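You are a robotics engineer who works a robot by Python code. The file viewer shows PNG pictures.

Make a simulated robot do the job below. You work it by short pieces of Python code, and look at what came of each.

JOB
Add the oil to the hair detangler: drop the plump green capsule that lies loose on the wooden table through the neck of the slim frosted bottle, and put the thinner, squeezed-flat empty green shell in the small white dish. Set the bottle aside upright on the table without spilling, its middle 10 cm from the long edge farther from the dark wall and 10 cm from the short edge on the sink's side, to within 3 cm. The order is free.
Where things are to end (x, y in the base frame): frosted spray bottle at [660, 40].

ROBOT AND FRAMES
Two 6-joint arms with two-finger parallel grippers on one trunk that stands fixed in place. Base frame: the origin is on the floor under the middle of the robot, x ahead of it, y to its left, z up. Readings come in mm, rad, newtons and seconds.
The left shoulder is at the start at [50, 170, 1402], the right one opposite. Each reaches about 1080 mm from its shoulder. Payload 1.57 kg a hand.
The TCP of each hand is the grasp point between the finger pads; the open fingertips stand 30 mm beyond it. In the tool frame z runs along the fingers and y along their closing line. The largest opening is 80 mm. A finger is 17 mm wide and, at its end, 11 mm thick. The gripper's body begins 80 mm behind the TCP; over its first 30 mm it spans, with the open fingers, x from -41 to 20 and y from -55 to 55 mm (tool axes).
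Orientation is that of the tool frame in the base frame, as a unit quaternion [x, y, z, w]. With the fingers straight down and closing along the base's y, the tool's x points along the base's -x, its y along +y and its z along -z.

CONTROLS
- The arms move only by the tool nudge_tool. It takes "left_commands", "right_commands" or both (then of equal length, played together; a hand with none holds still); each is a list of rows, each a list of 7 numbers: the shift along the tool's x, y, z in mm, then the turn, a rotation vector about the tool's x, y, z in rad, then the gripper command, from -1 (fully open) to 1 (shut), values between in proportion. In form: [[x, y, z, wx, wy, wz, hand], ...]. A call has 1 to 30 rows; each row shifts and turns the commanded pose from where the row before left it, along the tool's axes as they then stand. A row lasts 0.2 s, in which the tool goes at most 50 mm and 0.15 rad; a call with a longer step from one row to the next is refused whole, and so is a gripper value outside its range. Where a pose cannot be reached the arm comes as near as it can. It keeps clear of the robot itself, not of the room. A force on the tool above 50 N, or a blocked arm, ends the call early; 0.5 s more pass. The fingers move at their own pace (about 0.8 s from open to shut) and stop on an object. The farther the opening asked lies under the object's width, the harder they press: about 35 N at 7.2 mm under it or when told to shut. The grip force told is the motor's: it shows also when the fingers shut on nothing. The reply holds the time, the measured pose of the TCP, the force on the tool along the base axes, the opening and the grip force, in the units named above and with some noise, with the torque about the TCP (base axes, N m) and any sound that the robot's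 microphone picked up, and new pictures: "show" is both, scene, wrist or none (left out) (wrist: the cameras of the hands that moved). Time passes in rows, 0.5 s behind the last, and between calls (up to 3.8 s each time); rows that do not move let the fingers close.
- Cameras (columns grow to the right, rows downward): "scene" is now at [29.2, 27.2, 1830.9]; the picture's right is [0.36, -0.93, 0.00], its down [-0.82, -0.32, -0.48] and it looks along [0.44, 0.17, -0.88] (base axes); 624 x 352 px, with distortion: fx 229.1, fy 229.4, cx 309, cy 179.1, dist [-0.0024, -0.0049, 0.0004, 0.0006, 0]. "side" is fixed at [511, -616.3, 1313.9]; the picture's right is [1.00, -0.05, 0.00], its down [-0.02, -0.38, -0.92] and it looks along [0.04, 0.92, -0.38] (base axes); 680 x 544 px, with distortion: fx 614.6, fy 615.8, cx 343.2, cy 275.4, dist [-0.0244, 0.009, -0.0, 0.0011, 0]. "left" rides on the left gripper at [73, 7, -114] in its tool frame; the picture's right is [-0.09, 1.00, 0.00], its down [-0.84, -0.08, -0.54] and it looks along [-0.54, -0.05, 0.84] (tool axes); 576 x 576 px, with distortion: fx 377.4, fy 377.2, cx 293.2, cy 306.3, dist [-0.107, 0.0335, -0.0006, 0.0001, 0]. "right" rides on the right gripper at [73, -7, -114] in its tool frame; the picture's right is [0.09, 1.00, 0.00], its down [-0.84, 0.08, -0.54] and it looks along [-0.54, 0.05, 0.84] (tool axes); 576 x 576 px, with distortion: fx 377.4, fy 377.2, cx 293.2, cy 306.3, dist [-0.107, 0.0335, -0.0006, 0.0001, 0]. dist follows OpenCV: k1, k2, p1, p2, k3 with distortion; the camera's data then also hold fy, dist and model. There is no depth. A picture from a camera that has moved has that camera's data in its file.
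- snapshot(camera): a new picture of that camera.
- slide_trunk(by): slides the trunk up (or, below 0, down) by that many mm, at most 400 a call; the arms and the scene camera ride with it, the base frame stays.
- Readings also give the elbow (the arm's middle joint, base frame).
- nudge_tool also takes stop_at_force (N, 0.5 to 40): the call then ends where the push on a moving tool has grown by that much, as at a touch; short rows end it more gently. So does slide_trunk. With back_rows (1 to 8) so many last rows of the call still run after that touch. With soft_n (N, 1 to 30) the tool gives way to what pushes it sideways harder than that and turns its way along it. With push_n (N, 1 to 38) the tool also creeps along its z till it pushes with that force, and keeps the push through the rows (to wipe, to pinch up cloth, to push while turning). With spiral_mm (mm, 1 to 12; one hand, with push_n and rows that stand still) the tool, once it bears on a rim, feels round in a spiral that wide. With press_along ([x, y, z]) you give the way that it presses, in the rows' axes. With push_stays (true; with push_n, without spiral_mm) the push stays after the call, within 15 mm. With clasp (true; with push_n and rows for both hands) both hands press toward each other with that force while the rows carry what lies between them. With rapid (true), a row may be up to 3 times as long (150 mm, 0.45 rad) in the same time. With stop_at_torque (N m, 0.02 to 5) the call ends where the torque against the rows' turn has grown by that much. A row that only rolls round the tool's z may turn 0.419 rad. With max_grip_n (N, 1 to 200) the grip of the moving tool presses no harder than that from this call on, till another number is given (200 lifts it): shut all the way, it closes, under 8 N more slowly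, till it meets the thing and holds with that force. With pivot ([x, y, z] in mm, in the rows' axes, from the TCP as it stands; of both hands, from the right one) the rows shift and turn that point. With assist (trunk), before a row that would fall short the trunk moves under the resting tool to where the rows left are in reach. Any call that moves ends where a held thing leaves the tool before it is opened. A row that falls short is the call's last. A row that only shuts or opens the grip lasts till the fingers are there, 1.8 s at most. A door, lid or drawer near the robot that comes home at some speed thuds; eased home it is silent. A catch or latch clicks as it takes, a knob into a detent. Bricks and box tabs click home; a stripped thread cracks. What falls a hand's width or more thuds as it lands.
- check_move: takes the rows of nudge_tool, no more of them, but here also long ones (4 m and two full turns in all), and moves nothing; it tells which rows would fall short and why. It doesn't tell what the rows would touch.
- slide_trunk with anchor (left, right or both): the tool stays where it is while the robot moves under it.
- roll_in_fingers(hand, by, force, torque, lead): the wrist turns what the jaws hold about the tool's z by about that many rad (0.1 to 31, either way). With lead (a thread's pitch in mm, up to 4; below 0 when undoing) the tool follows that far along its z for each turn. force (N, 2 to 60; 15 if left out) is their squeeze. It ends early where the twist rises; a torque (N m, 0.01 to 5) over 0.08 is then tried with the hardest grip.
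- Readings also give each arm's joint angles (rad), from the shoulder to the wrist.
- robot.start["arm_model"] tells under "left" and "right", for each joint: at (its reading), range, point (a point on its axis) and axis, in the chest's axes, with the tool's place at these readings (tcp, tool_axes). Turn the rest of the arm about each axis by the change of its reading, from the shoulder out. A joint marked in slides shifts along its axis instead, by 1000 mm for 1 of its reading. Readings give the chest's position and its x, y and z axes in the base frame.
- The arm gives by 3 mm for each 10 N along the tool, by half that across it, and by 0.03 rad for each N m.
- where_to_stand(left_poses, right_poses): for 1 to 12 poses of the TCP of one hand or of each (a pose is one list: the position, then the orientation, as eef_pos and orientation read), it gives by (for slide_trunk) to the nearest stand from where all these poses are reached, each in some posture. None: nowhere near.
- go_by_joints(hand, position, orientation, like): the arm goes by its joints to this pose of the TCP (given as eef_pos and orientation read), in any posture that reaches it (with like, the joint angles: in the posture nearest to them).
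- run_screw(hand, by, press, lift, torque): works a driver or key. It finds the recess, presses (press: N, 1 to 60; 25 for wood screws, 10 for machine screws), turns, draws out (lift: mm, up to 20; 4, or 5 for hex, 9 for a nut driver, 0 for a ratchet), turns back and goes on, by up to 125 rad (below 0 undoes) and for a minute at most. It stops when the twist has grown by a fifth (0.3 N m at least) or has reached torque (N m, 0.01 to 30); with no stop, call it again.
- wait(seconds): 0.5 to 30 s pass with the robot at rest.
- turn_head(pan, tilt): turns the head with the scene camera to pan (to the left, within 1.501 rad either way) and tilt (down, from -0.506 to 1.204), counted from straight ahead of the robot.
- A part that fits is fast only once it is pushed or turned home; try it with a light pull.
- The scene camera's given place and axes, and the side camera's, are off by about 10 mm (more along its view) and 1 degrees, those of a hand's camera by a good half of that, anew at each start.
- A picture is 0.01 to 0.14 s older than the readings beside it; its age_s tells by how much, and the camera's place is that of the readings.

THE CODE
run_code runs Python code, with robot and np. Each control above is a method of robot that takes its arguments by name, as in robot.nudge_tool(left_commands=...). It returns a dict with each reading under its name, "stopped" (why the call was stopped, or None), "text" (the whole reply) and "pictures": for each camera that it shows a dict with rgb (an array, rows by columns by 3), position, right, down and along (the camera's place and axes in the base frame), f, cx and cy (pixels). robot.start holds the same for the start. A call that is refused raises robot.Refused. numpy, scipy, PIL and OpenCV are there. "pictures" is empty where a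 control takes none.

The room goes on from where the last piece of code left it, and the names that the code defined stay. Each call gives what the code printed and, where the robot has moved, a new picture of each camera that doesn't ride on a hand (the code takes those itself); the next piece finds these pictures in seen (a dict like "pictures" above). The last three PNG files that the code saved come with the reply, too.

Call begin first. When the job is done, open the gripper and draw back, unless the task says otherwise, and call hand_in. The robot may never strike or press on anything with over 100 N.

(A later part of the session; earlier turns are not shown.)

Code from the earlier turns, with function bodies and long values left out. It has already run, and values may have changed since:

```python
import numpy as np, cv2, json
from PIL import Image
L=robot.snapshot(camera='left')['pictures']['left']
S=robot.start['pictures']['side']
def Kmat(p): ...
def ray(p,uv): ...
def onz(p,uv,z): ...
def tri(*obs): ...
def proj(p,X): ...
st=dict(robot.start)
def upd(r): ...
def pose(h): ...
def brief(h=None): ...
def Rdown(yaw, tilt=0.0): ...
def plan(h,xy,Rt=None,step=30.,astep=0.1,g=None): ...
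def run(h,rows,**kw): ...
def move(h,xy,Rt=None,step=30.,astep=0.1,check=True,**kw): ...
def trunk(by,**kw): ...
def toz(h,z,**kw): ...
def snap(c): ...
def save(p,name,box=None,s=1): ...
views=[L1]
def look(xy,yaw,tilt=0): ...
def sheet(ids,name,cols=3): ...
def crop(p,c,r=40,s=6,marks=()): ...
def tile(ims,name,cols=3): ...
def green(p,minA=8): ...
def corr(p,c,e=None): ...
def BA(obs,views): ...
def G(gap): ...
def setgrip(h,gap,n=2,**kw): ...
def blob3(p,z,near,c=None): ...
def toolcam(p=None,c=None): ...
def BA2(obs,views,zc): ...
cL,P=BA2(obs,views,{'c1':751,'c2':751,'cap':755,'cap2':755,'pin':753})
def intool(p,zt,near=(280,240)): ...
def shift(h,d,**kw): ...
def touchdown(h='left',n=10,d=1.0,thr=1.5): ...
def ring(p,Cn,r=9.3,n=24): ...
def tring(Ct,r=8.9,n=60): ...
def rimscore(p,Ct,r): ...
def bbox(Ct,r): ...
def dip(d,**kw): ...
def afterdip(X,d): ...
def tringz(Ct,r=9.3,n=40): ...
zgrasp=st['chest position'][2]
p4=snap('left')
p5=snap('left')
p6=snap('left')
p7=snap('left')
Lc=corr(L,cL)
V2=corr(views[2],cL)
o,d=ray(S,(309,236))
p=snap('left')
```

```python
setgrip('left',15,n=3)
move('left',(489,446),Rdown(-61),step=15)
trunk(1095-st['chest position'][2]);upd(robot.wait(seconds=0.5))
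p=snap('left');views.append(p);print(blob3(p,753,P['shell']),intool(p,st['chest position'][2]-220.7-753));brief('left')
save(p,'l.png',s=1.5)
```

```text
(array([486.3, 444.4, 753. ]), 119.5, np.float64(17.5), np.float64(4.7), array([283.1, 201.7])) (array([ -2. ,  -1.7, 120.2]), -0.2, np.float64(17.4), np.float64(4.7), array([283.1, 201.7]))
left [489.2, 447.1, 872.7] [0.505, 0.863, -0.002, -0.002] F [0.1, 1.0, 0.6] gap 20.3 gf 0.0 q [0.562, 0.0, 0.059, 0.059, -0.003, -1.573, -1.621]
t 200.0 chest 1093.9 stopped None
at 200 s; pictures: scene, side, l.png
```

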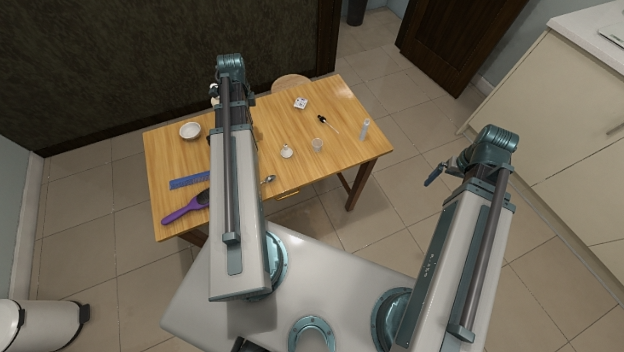

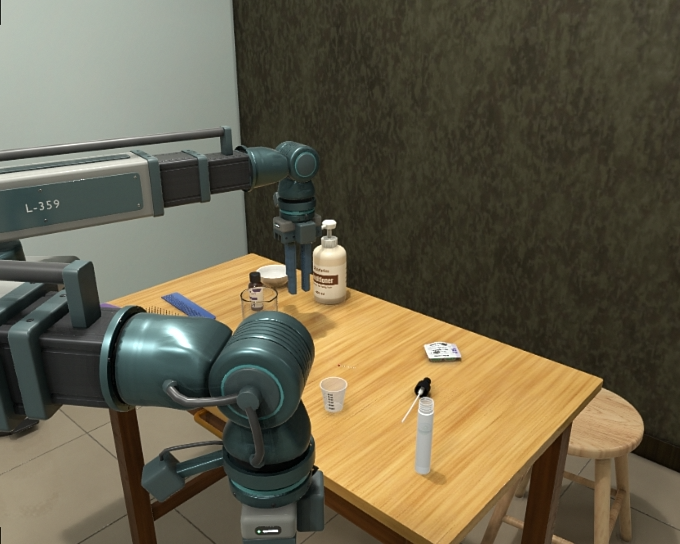

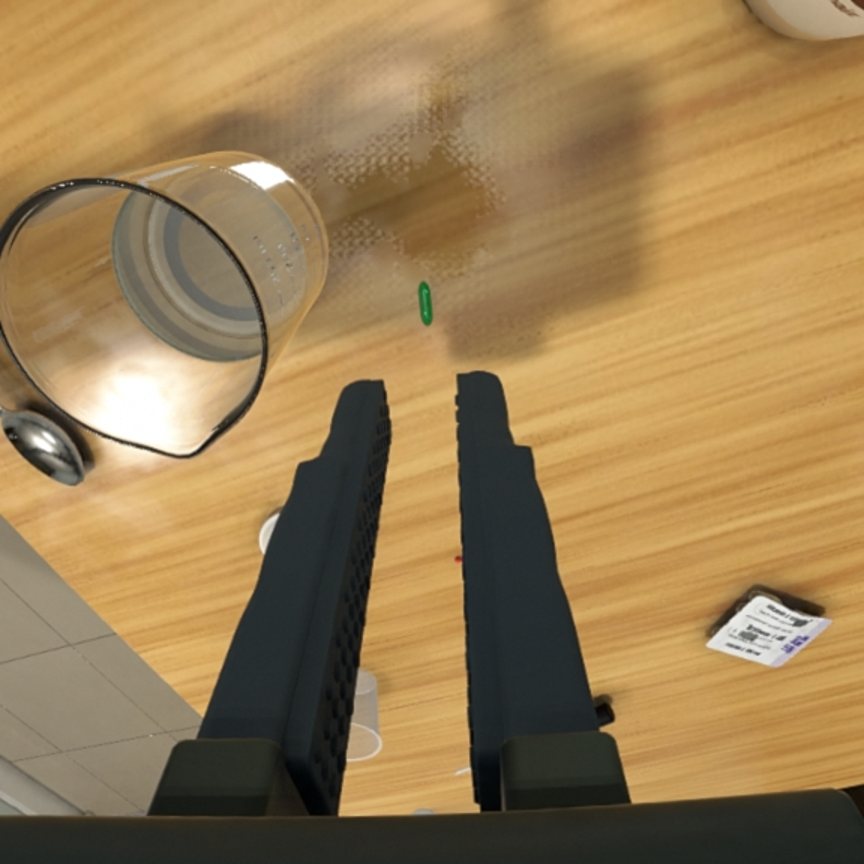

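```python
upd(robot.wait(seconds=1.0));brief('left')
shift('left',(-1.0,-1.0,0))
trunk(1017-st['chest position'][2],stop_at_force=3);upd(robot.wait(seconds=0.5))
p=snap('left');views.append(p);print(blob3(p,753,P['shell']),intool(p,st['chest position'][2]-220.7-753));brief('left')
save(p,'l.png',s=1.5);tile([crop(p,(282,265),r=45,s=9)],'n.png',1)
```

```text
left [489.6, 447.1, 872.7] [0.505, 0.863, -0.001, -0.001] F [0.0, -0.5, -0.3] gap 17.2 gf 0.2 q [0.562, 0.0, 0.059, 0.059, -0.003, -1.574, -1.621]
t 201.0 chest 1093.9 stopped None
(array([488. , 444.2, 753. ]), 119.6, np.float64(17.0), np.float64(4.4), array([280.5, 253.9])) (array([-0.7, -0.8, 43.5]), -0.4, np.float64(17.0), np.float64(4.4), array([280.5, 253.9]))
left [487.8, 445.3, 796.9] [0.505, 0.863, 0.001, -0.002] F [0.4, -1.3, -0.8] gap 14.9 gf 0.1 q [0.56, 0.0, 0.058, 0.058, -0.003, -1.569, -1.62]
t 208.5 chest 1017.2 stopped None
at 209 s; pictures: scene, side, l.png, n.png
```

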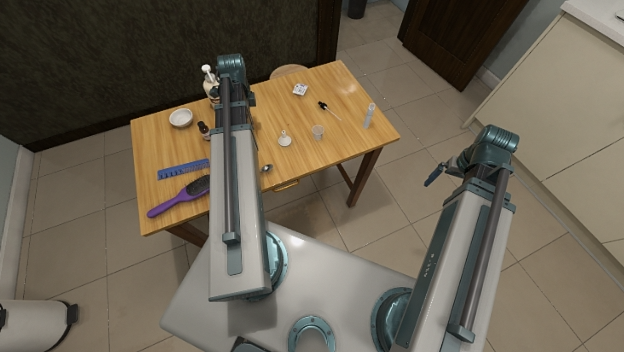

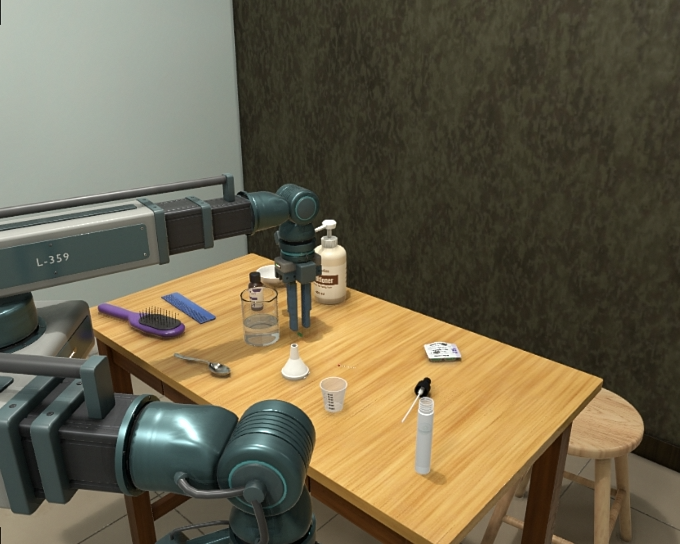

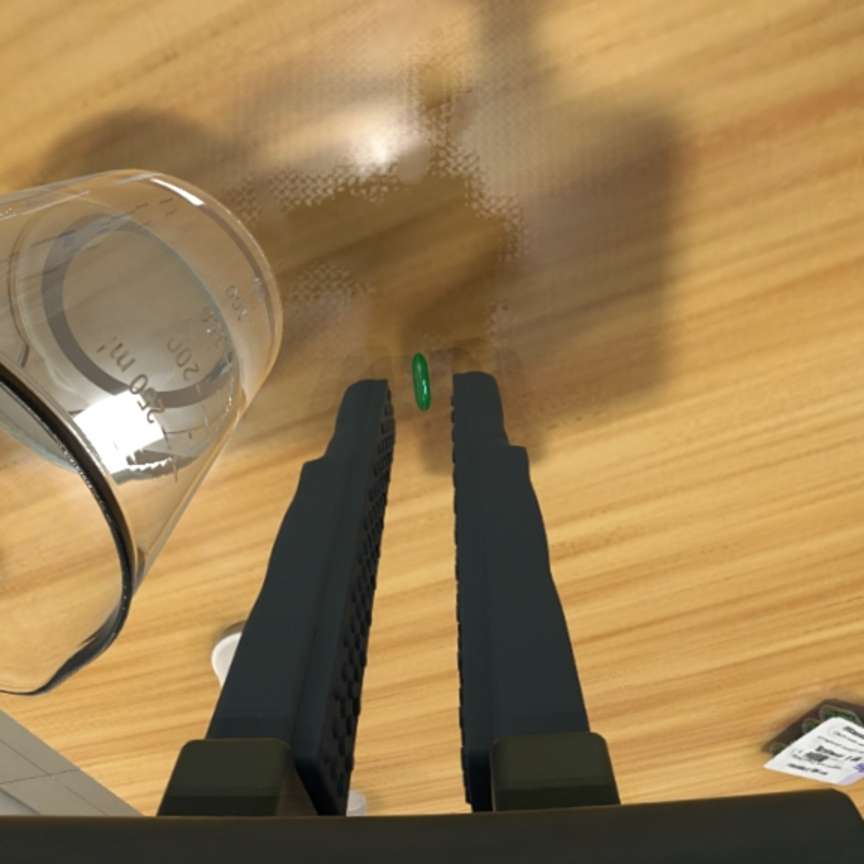

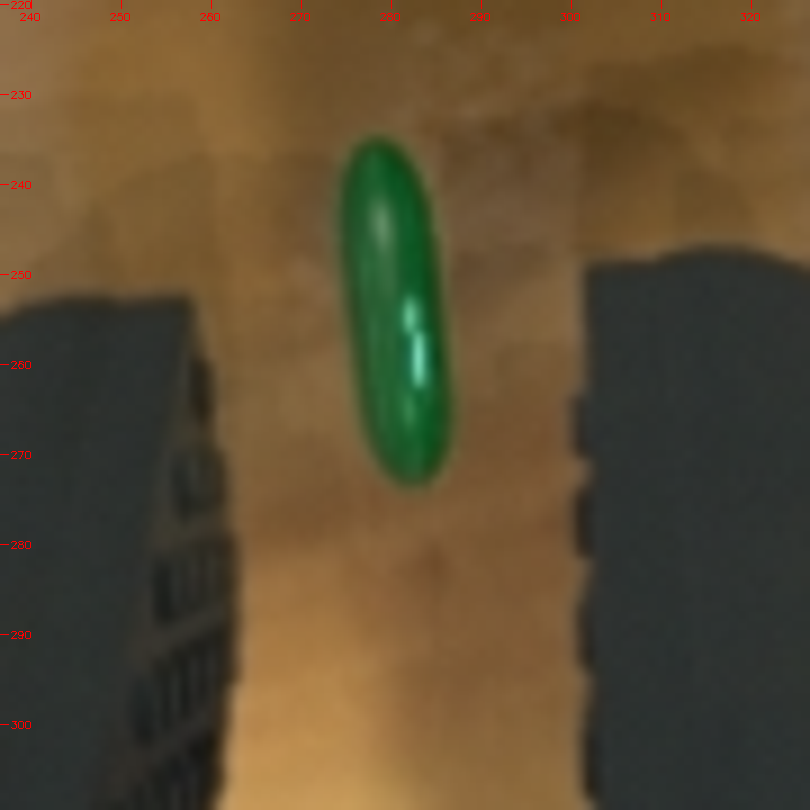

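```python
shift('left',(-0.7,-0.7,0))
trunk(1005.5-st['chest position'][2],stop_at_force=3);upd(robot.wait(seconds=0.5))
print(touchdown(n=10,d=0.8,thr=1.2))
upd(robot.wait(seconds=1.0))
p=snap('left');print(intool(p,28.2));brief('left')
tile([crop(p,(282,265),r=45,s=9)],'n.png',1)
```

```text
[487.2, 444.1, 785.4] [0.5, -0.5, 0.1] 1004.9 None
[488.5, 445.0, 783.1] [-0.4, 0.3, 0.1] 1003.5 None
[488.4, 445.5, 781.9] [0.1, 0.7, -0.8] 1001.1 None
[488.4, 445.5, 782.1] [-0.3, -0.7, 0.2] 1001.2 None
[487.4, 445.7, 781.0] [-0.2, -0.6, 0.3] 1001.2 None
[487.5, 445.7, 781.0] [-0.4, 0.0, 0.0] 1001.2 None
[487.8, 445.9, 780.3] [-0.8, 1.3, 11.1] 999.8 the force on the tool changed by as much as was asked; the commanded pose is now the measured one
True
(array([-1.1, -0.7, 28.2]), -0.0, np.float64(17.4), np.float64(4.2), array([279.7, 271.5]))
left [487.8, 445.9, 780.3] [0.505, 0.863, 0.0, -0.001] F [-0.5, 0.8, 10.6] gap 14.9 gf 0.0 q [0.56, 0.0, 0.058, 0.058, -0.002, -1.571, -1.62]
t 219.5 chest 999.8 stopped None
at 220 s; pictures: scene, side, n.png
```

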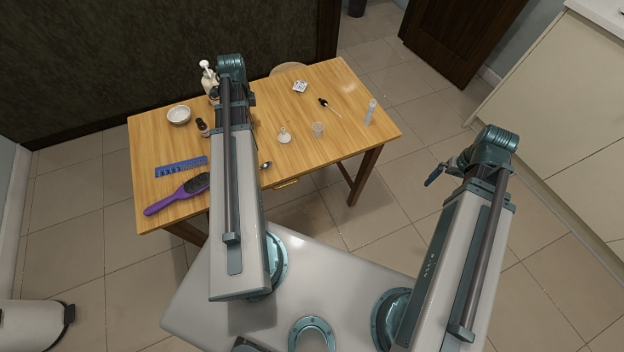

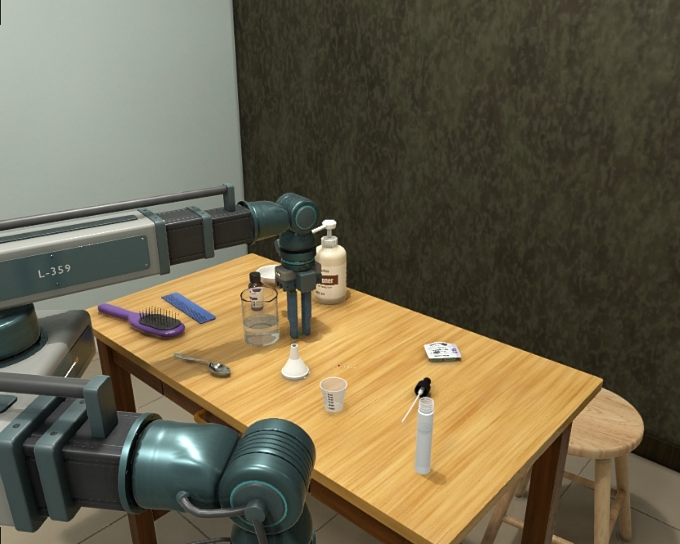

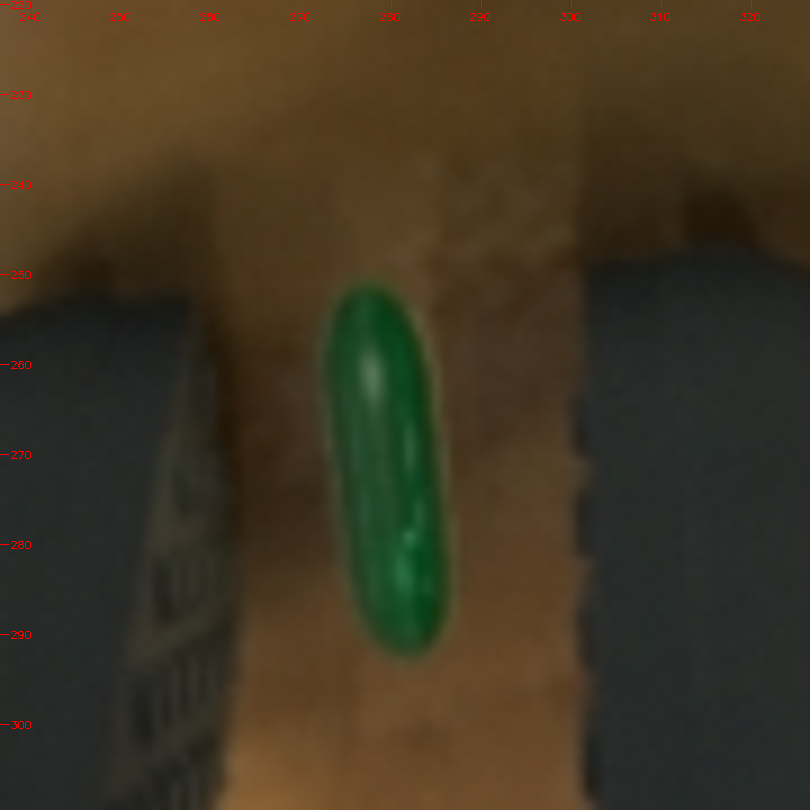

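```python
for k in range(6):
    if st['left_wrist_force'][2]<3: break
    trunk(0.6);upd(robot.wait(seconds=1.0));print(st['left_eef_pos'],st['left_wrist_force'],st['chest position'][2])
p0=snap('left');print(intool(p0,28.2))
setgrip('left',0,n=10,max_grip_n=8);upd(robot.wait(seconds=1.5));brief('left')
p1=snap('left');print(intool(p1,28.2))
tile([crop(p0,(282,265),r=45,s=7),crop(p1,(282,265),r=45,s=7)],'n.png',2)
```

```text
[487.6, 445.7, 781.0] [-0.7, 0.9, -0.7] 1000.9
(array([-0.8, -0.3, 28.2]), -0.1, np.float64(17.7), np.float64(4.3), array([280.5, 270.7]))
left [487.9, 445.7, 781.0] [0.505, 0.863, 0.0, -0.002] F [-0.3, 0.7, -0.1] gap 4.0 gf 14.3 q [0.56, 0.0, 0.058, 0.058, -0.003, -1.573, -1.618]
t 225.7 chest 1000.9 stopped None
(array([ 0.4, -0. , 28.2]), 3.3, np.float64(17.2), np.float64(3.5), array([280.9, 267.8]))
at 226 s; pictures: scene, side, n.png
```

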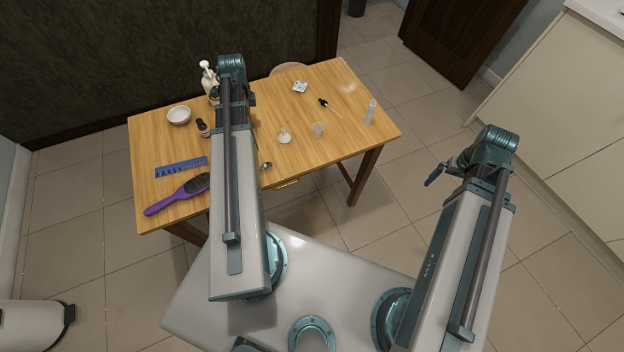

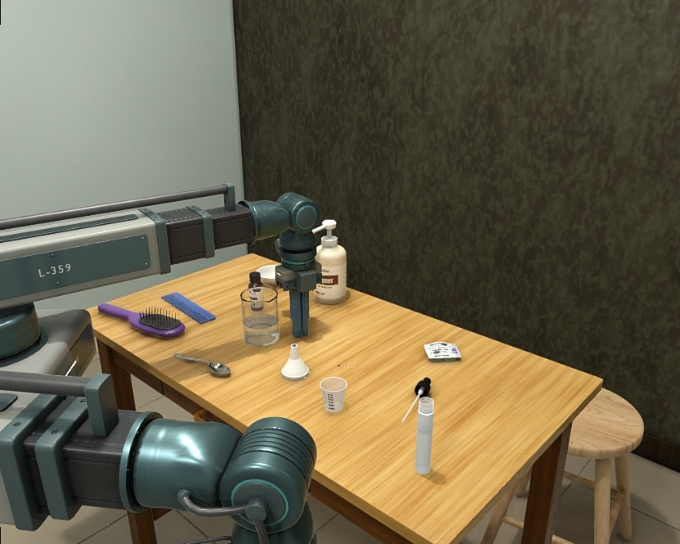

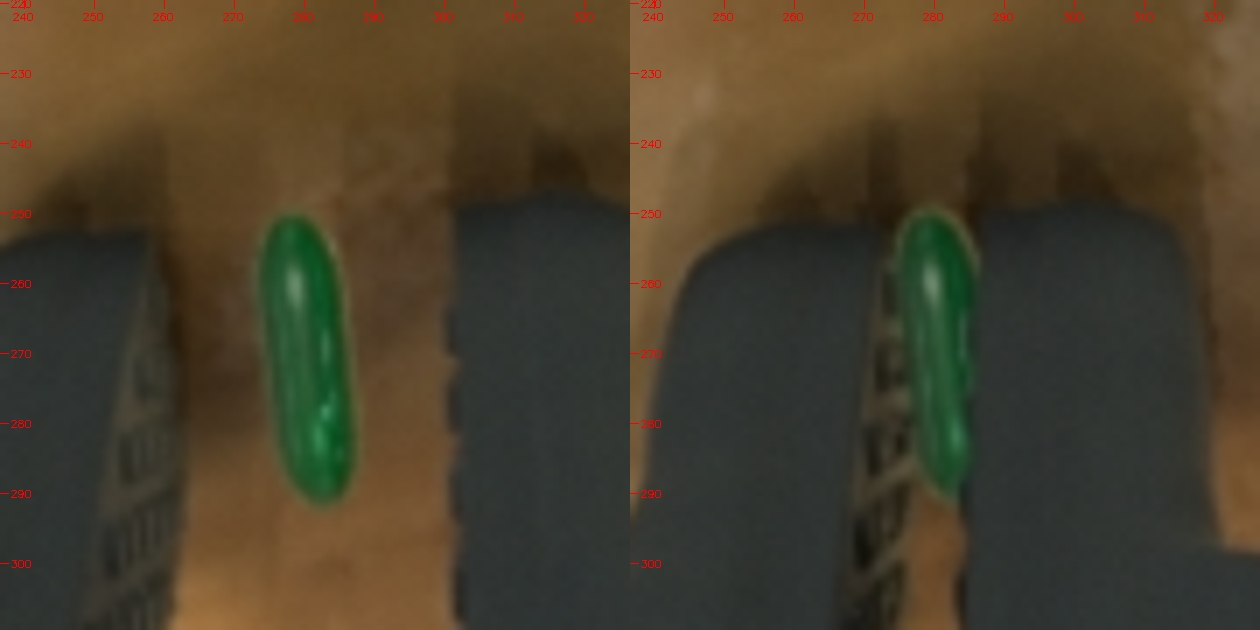

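```python
trunk(12);upd(robot.wait(seconds=0.5));brief('left')
p2=snap('left');m=intool(p2,28.2);print(m)
if np.linalg.norm(m[4]-np.array([281,268]))<4 and st['left_finger_gap']>3:
    trunk(1205-st['chest position'][2])
    move('left',(400,560),step=20)
    move('left',(424,716),step=20);upd(robot.wait(seconds=0.5));brief('left')
p3=snap('left');views.append(p3);print(intool(p3,28.2));save(p3,'l.png',s=1.5)
```

```text
left [488.2, 445.0, 791.0] [0.505, 0.863, 0.0, -0.002] F [1.1, -0.2, 0.3] gap 4.0 gf 14.3 q [0.559, 0.0, 0.059, 0.059, -0.003, -1.573, -1.618]
t 227.0 chest 1012.7 stopped None
(array([ 0.1, -0.2, 28.2]), 3.6, np.float64(17.2), np.float64(3.8), array([280.5, 268.7]))
left [423.3, 717.9, 984.7] [0.505, 0.863, 0.0, -0.002] F [0.1, 0.3, -0.2] gap 4.0 gf 14.1 q [0.97, 0.0, 0.131, 0.131, -0.003, -1.571, -2.03]
t 234.3 chest 1205.9 stopped None
(array([ 0. , -0.2, 28.2]), 2.9, np.float64(18.1), np.float64(4.7), array([280.5, 268.8]))
at 234 s; pictures: scene, side, l.png
```

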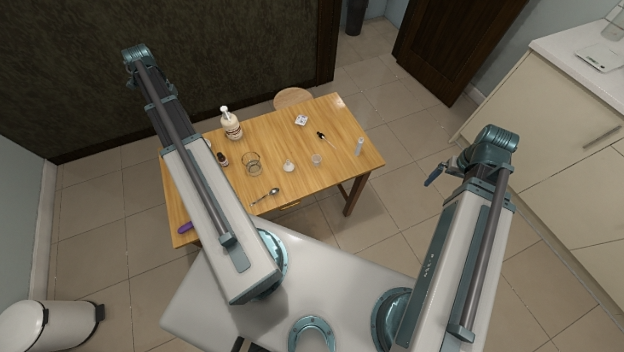

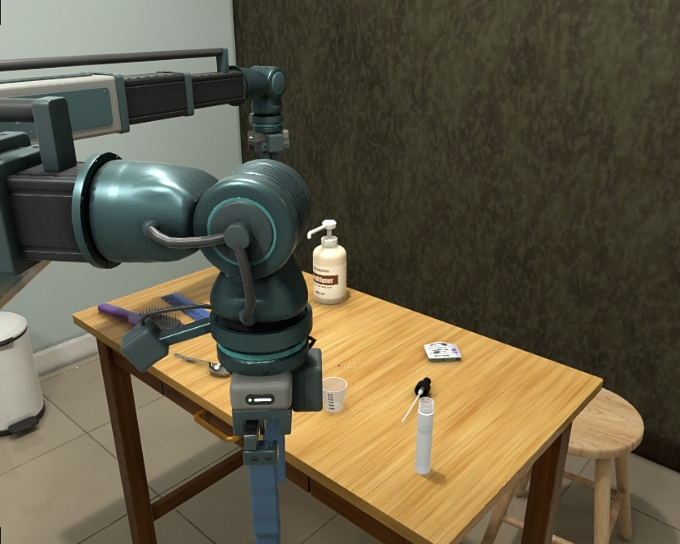

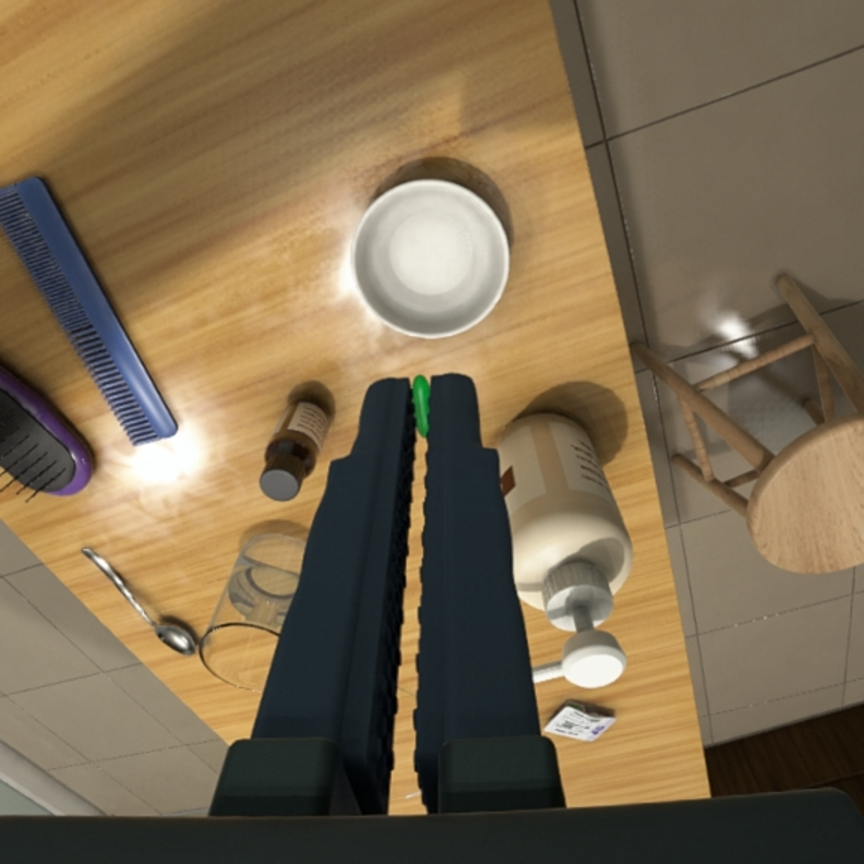

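```python
q=corr(p3,cL);D,e=tri((q,(286.7,172)),(Lc,(488,132)),(V2,(225,497)));print(D,e,onz(q,(286.7,172),774),onz(q,(286.5,168),755))
move('left',onz(q,(286.7,172),774)[:2],step=10)
trunk(1070-st['chest position'][2]);upd(robot.wait(seconds=0.5));brief('left')
pa=snap('left')
trunk(1012-st['chest position'][2],stop_at_force=2.5);upd(robot.wait(seconds=0.8));brief('left')
pb=snap('left');tile([pa['rgb'],pb['rgb']],'n.png',2)
```

```text
[424.7 714.5 773.6] [1.0, 1.5, 1.0] [425.2338138  713.74473114 774.        ] [425.13166372 712.6062478  755.        ]
left [426.6, 712.6, 848.8] [0.505, 0.863, 0.0, -0.002] F [0.6, 0.3, 0.3] gap 4.0 gf 14.2 q [0.965, 0.0, 0.129, 0.129, -0.003, -1.571, -2.023]
t 237.3 chest 1070.0 stopped None
left [427.1, 713.8, 790.7] [0.505, 0.863, 0.0, -0.002] F [0.4, 0.6, -0.7] gap 4.0 gf 14.5 q [0.963, 0.0, 0.129, 0.129, -0.003, -1.571, -2.023]
t 242.4 chest 1012.1 stopped None
at 242 s; pictures: scene, side, n.png
```

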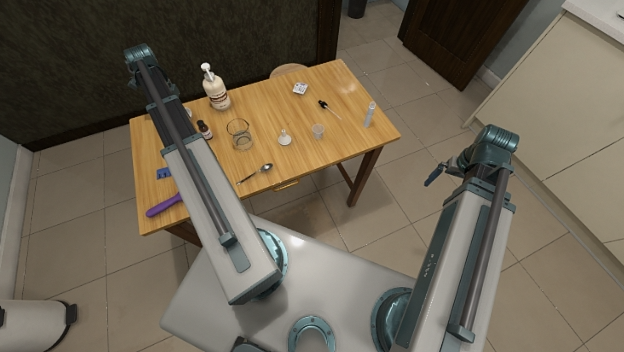

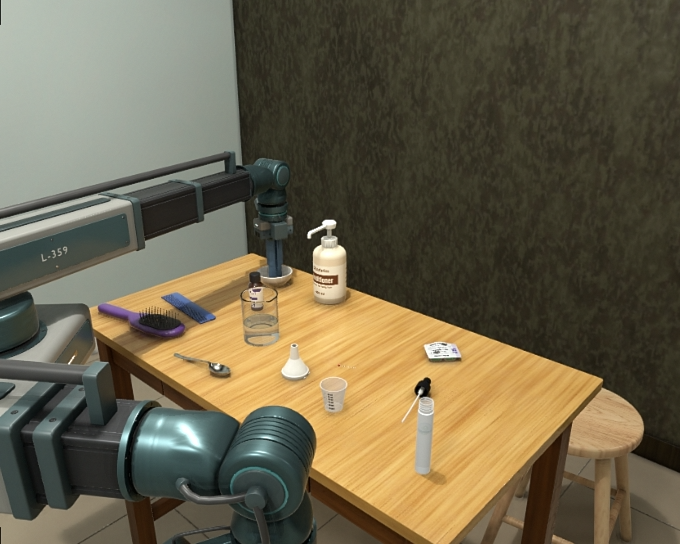

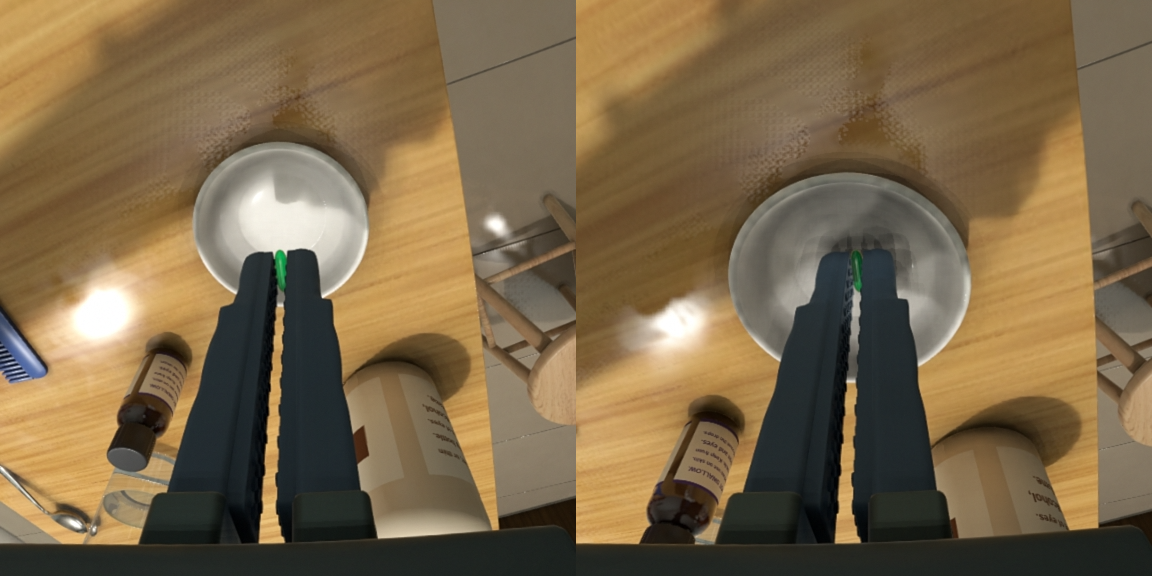

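```python
trunk(-3,stop_at_force=2);upd(robot.wait(seconds=0.6));brief('left')
if st['left_wrist_force'][2]>2: trunk(2)
setgrip('left',15,n=6);upd(robot.wait(seconds=0.6));brief('left')
pa=snap('left')
trunk(70);upd(robot.wait(seconds=0.5))
pb=snap('left')
trunk(150);setgrip('left',80,n=5);brief('left')
pc=snap('left');tile([pa['rgb'],pb['rgb'],pc['rgb']],'n.png',3)
```

```text
STOP time_s: 243.5
left_eef_pos: [425.6, 713.8, 789.0]
left_orientation: [0.505, 0.863, 0.0, -0.002]
left_wrist_force: [-0.3, 0.1, 1.0]
left_torque: [0.03, 0.01, -0.01]
left_finger_gap: 4.0
left_grip_force: 14.2
left_joint angles: [0.965, 0.0, 0.129, 0.129, -0.003, -1.571, -2.023]
left_elbow: [369.3, 629.7, 1009.0]
right_eef_pos: [478.8, -249.0, 789.3]
right_orientation: [0.0, 1.0, -0.001, -0.001]
right_wrist_force: [-0.3, 0.3, -0.6]
right_torque: [-0.03, 0.0, -0.01]
right_finger_gap: 80.0
right_grip_force: 0.1
right_joint angles: [0.185, 0.0, 0.005, 0.031, -0.002, -1.573, -0.185]
right_elbow: [379.6, -234.1, 1010.9]
trunk travel left (down, up): [-515.0, 455.0]
chest position: [0.3, 1.0, 1009.0]
chest axes: [[1.0, 0.0, -0.0008], [0.0, 1.0, -0.0007], [0.0008, 0.0007, 1.0]]
head pan, tilt: [0.368, 1.073]
stopped: the force on the tool changed by as much as was asked; the commanded pose is now the measured one
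left [425.6, 713.8, 789.0] [0.505, 0.863, 0.0, -0.002] F [-0.2, -0.1, 0.5] gap 4.0 gf 14.2 q [0.965, 0.0, 0.129, 0.129, -0.003, -1.571, -2.023]
t 244.1 chest 1009.1 stopped None
left [426.6, 712.7, 789.7] [0.505, 0.863, -0.001, -0.002] F [-1.0, -0.3, 0.2] gap 15.0 gf 0.1 q [0.963, 0.0, 0.129, 0.129, -0.003, -1.571, -2.023]
t 246.2 chest 1008.7 stopped None
left [425.9, 713.8, 1009.3] [0.506, 0.862, -0.003, -0.003] F [0.3, 0.6, 0.4] gap 80.0 gf 0.0 q [0.963, 0.0, 0.131, 0.131, -0.005, -1.574, -2.023]
t 252.3 chest 1229.2 stopped None
at 252 s; pictures: scene, side, n.png
```

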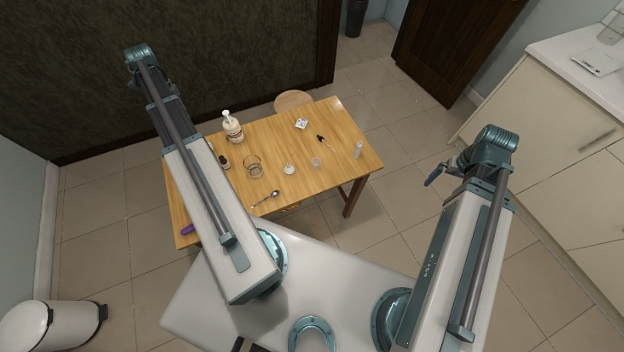

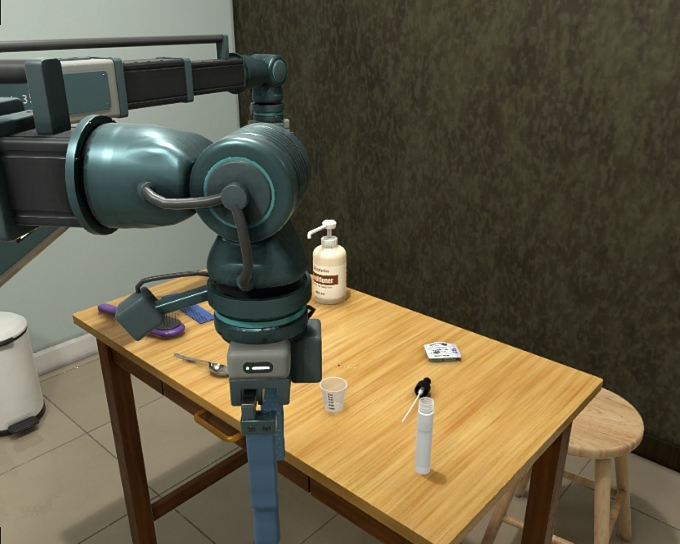

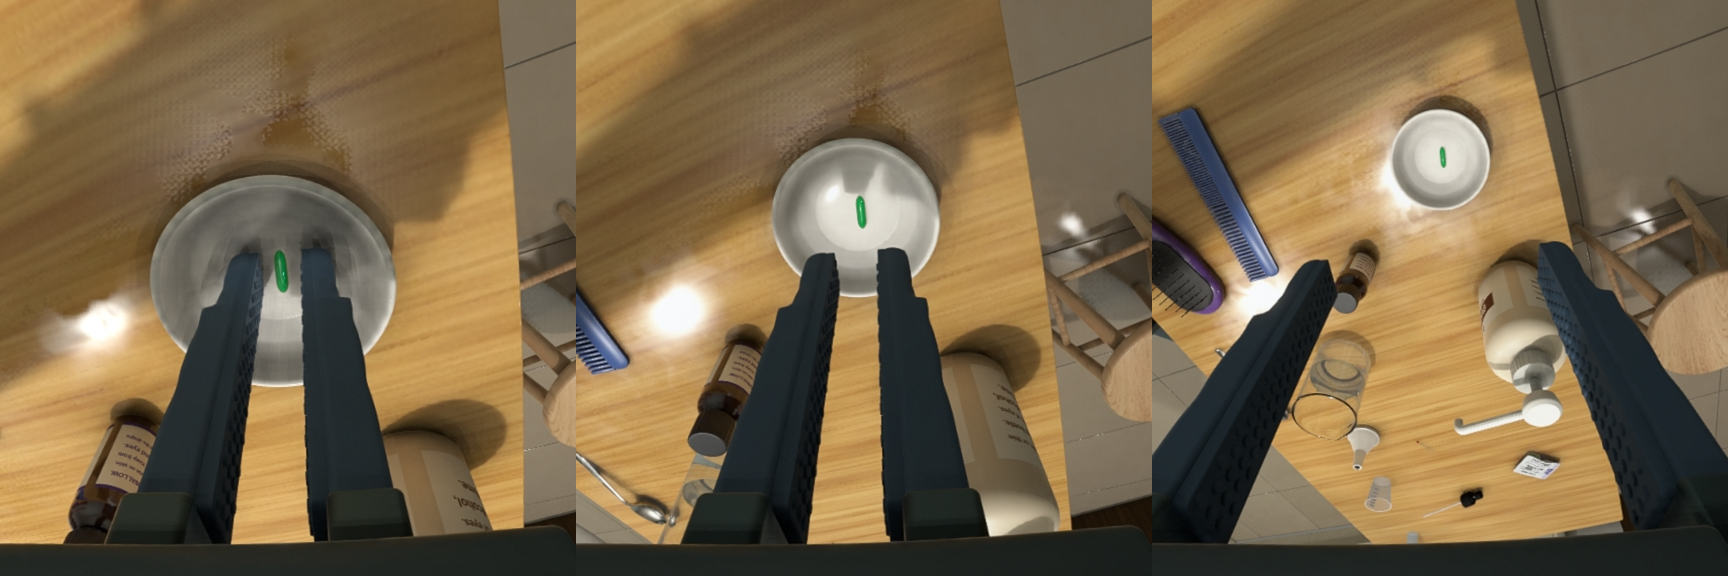

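```python
move('left',(560,350),step=35);move('left',(684,-18),step=35);upd(robot.wait(seconds=0.5))
pf=snap('left');q=corr(pf,cL)
gb=min(green(pf),key=lambda g:np.linalg.norm(g[0]-proj(q,[661,43,825])[0]));print('green in bottle',onz(q,gb[0],825).round(1),gb[1])
# table edges from the wood mask
hsv=cv2.cvtColor(pf['rgb'],cv2.COLOR_RGB2HSV);wood=((hsv[...,1]>95)&(hsv[...,0]>10)&(hsv[...,0]<28)&(hsv[...,2]>90))
B=onz(q,gb[0],825)[:2]
for name,d in [('long edge',np.array([-0.708,-0.706])),('short edge',np.array([0.706,-0.708]))]:
    ts=np.arange(40,160,0.5);uv=proj(q,np.c_[B+ts[:,None]*d,np.full(len(ts),751.)]).round().astype(int)
    okk=wood[uv[:,1].clip(0,575),uv[:,0].clip(0,575)];print(name,ts[np.nonzero(okk)[0].max()])
save(pf,'l.png',s=1.5)
trunk(170);move('left',(406,460),Rdown(0),step=35);upd(robot.wait(seconds=1));brief()
S3=snap('side')
Image.fromarray(np.vstack([S['rgb'][200:544,40:640],S3['rgb'][200:544,40:640]])).resize((1200,1376),Image.LANCZOS).save('s.png')
```

```text
green in bottle [663.1  42.8 825. ] 210
long edge 96.0
short edge 98.5
left [405.4, 460.2, 1179.0] [0.001, 1.0, 0.003, 0.002] F [-0.2, -0.3, -0.9] gap 80.0 gf 0.1 q [0.684, 0.0, 0.028, 0.028, -0.002, -1.564, -0.686]
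right [479.5, -250.4, 1179.0] [0.0, 1.0, -0.001, -0.001] F [0.6, 0.0, 0.4] gap 80.0 gf 0.0 q [0.185, 0.0, 0.007, 0.031, -0.002, -1.573, -0.185]
t 265.7 chest 1399.3 stopped None
at 266 s; pictures: scene, side, l.png, s.png
```

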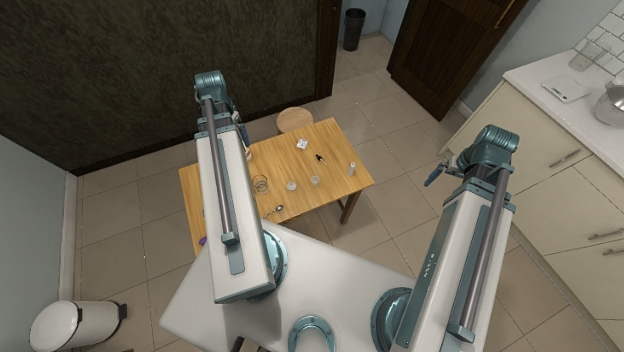

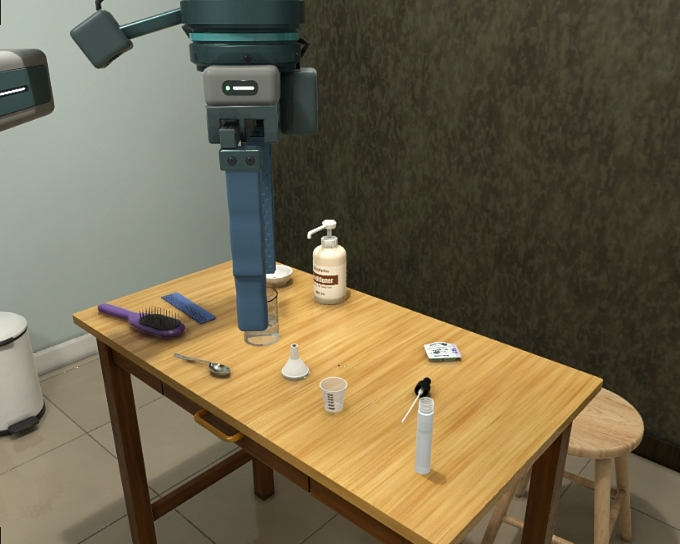

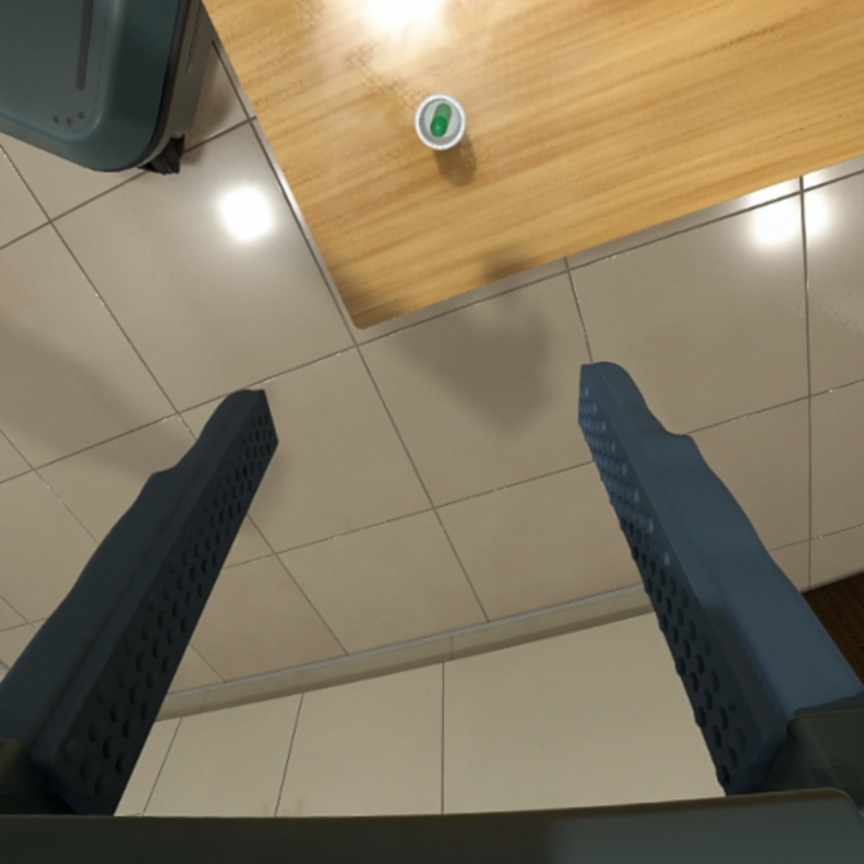

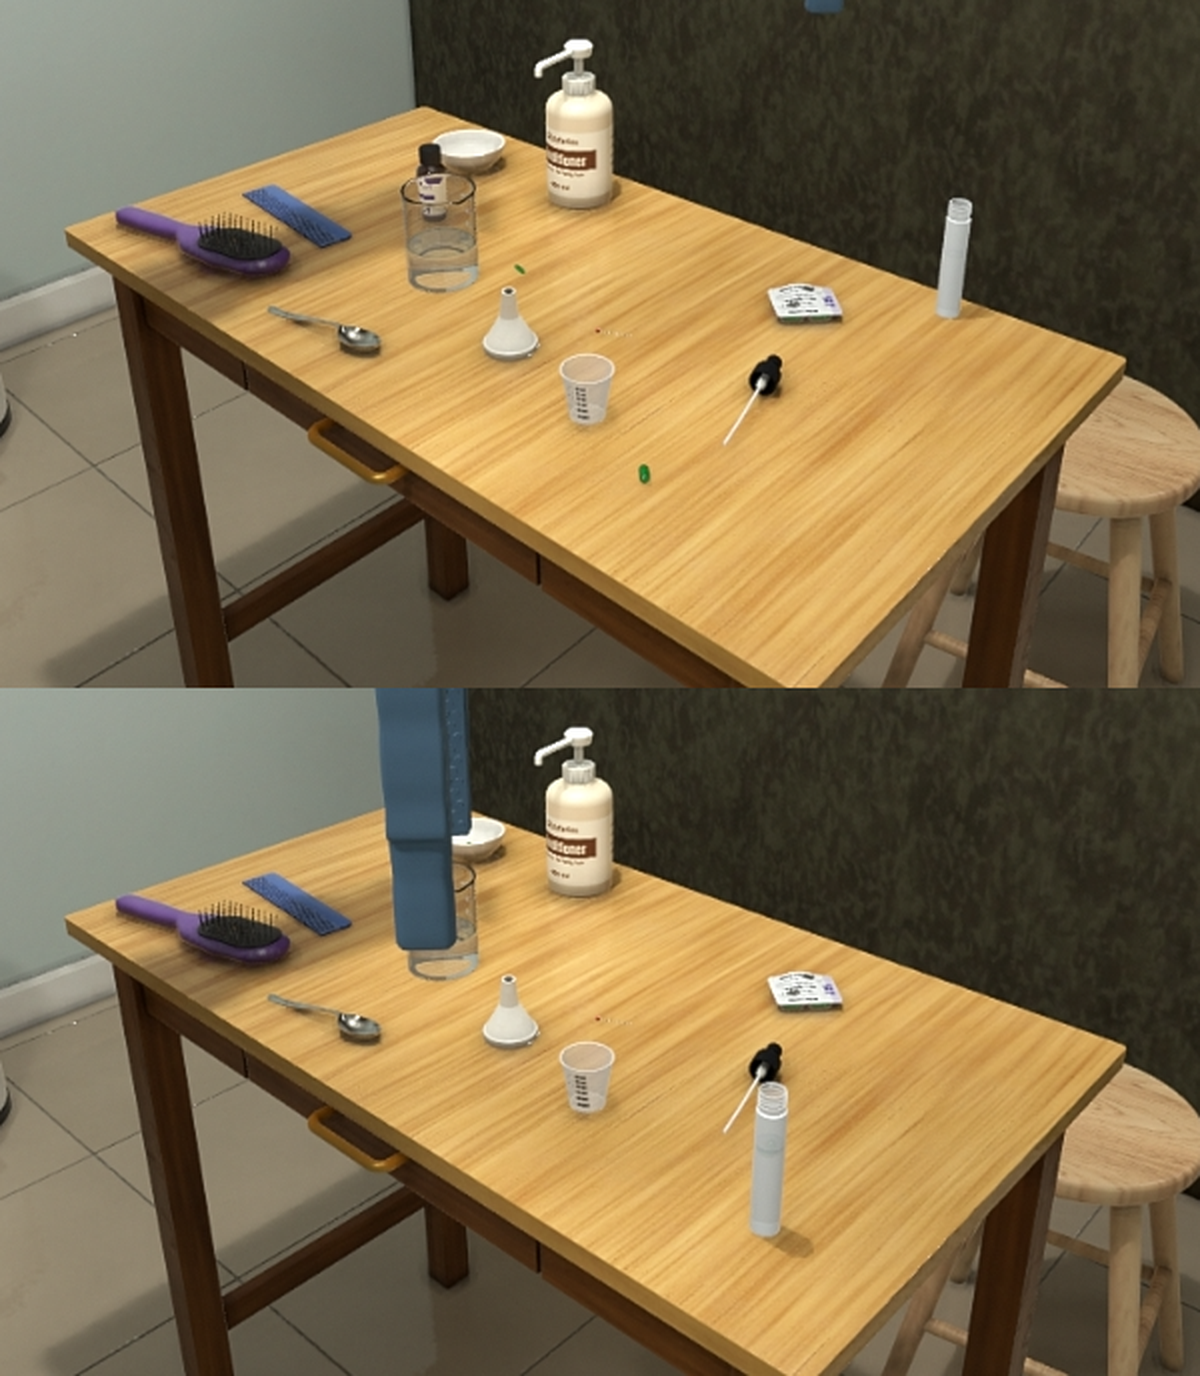

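Request:
hand_in()

```text
Handed in.
```

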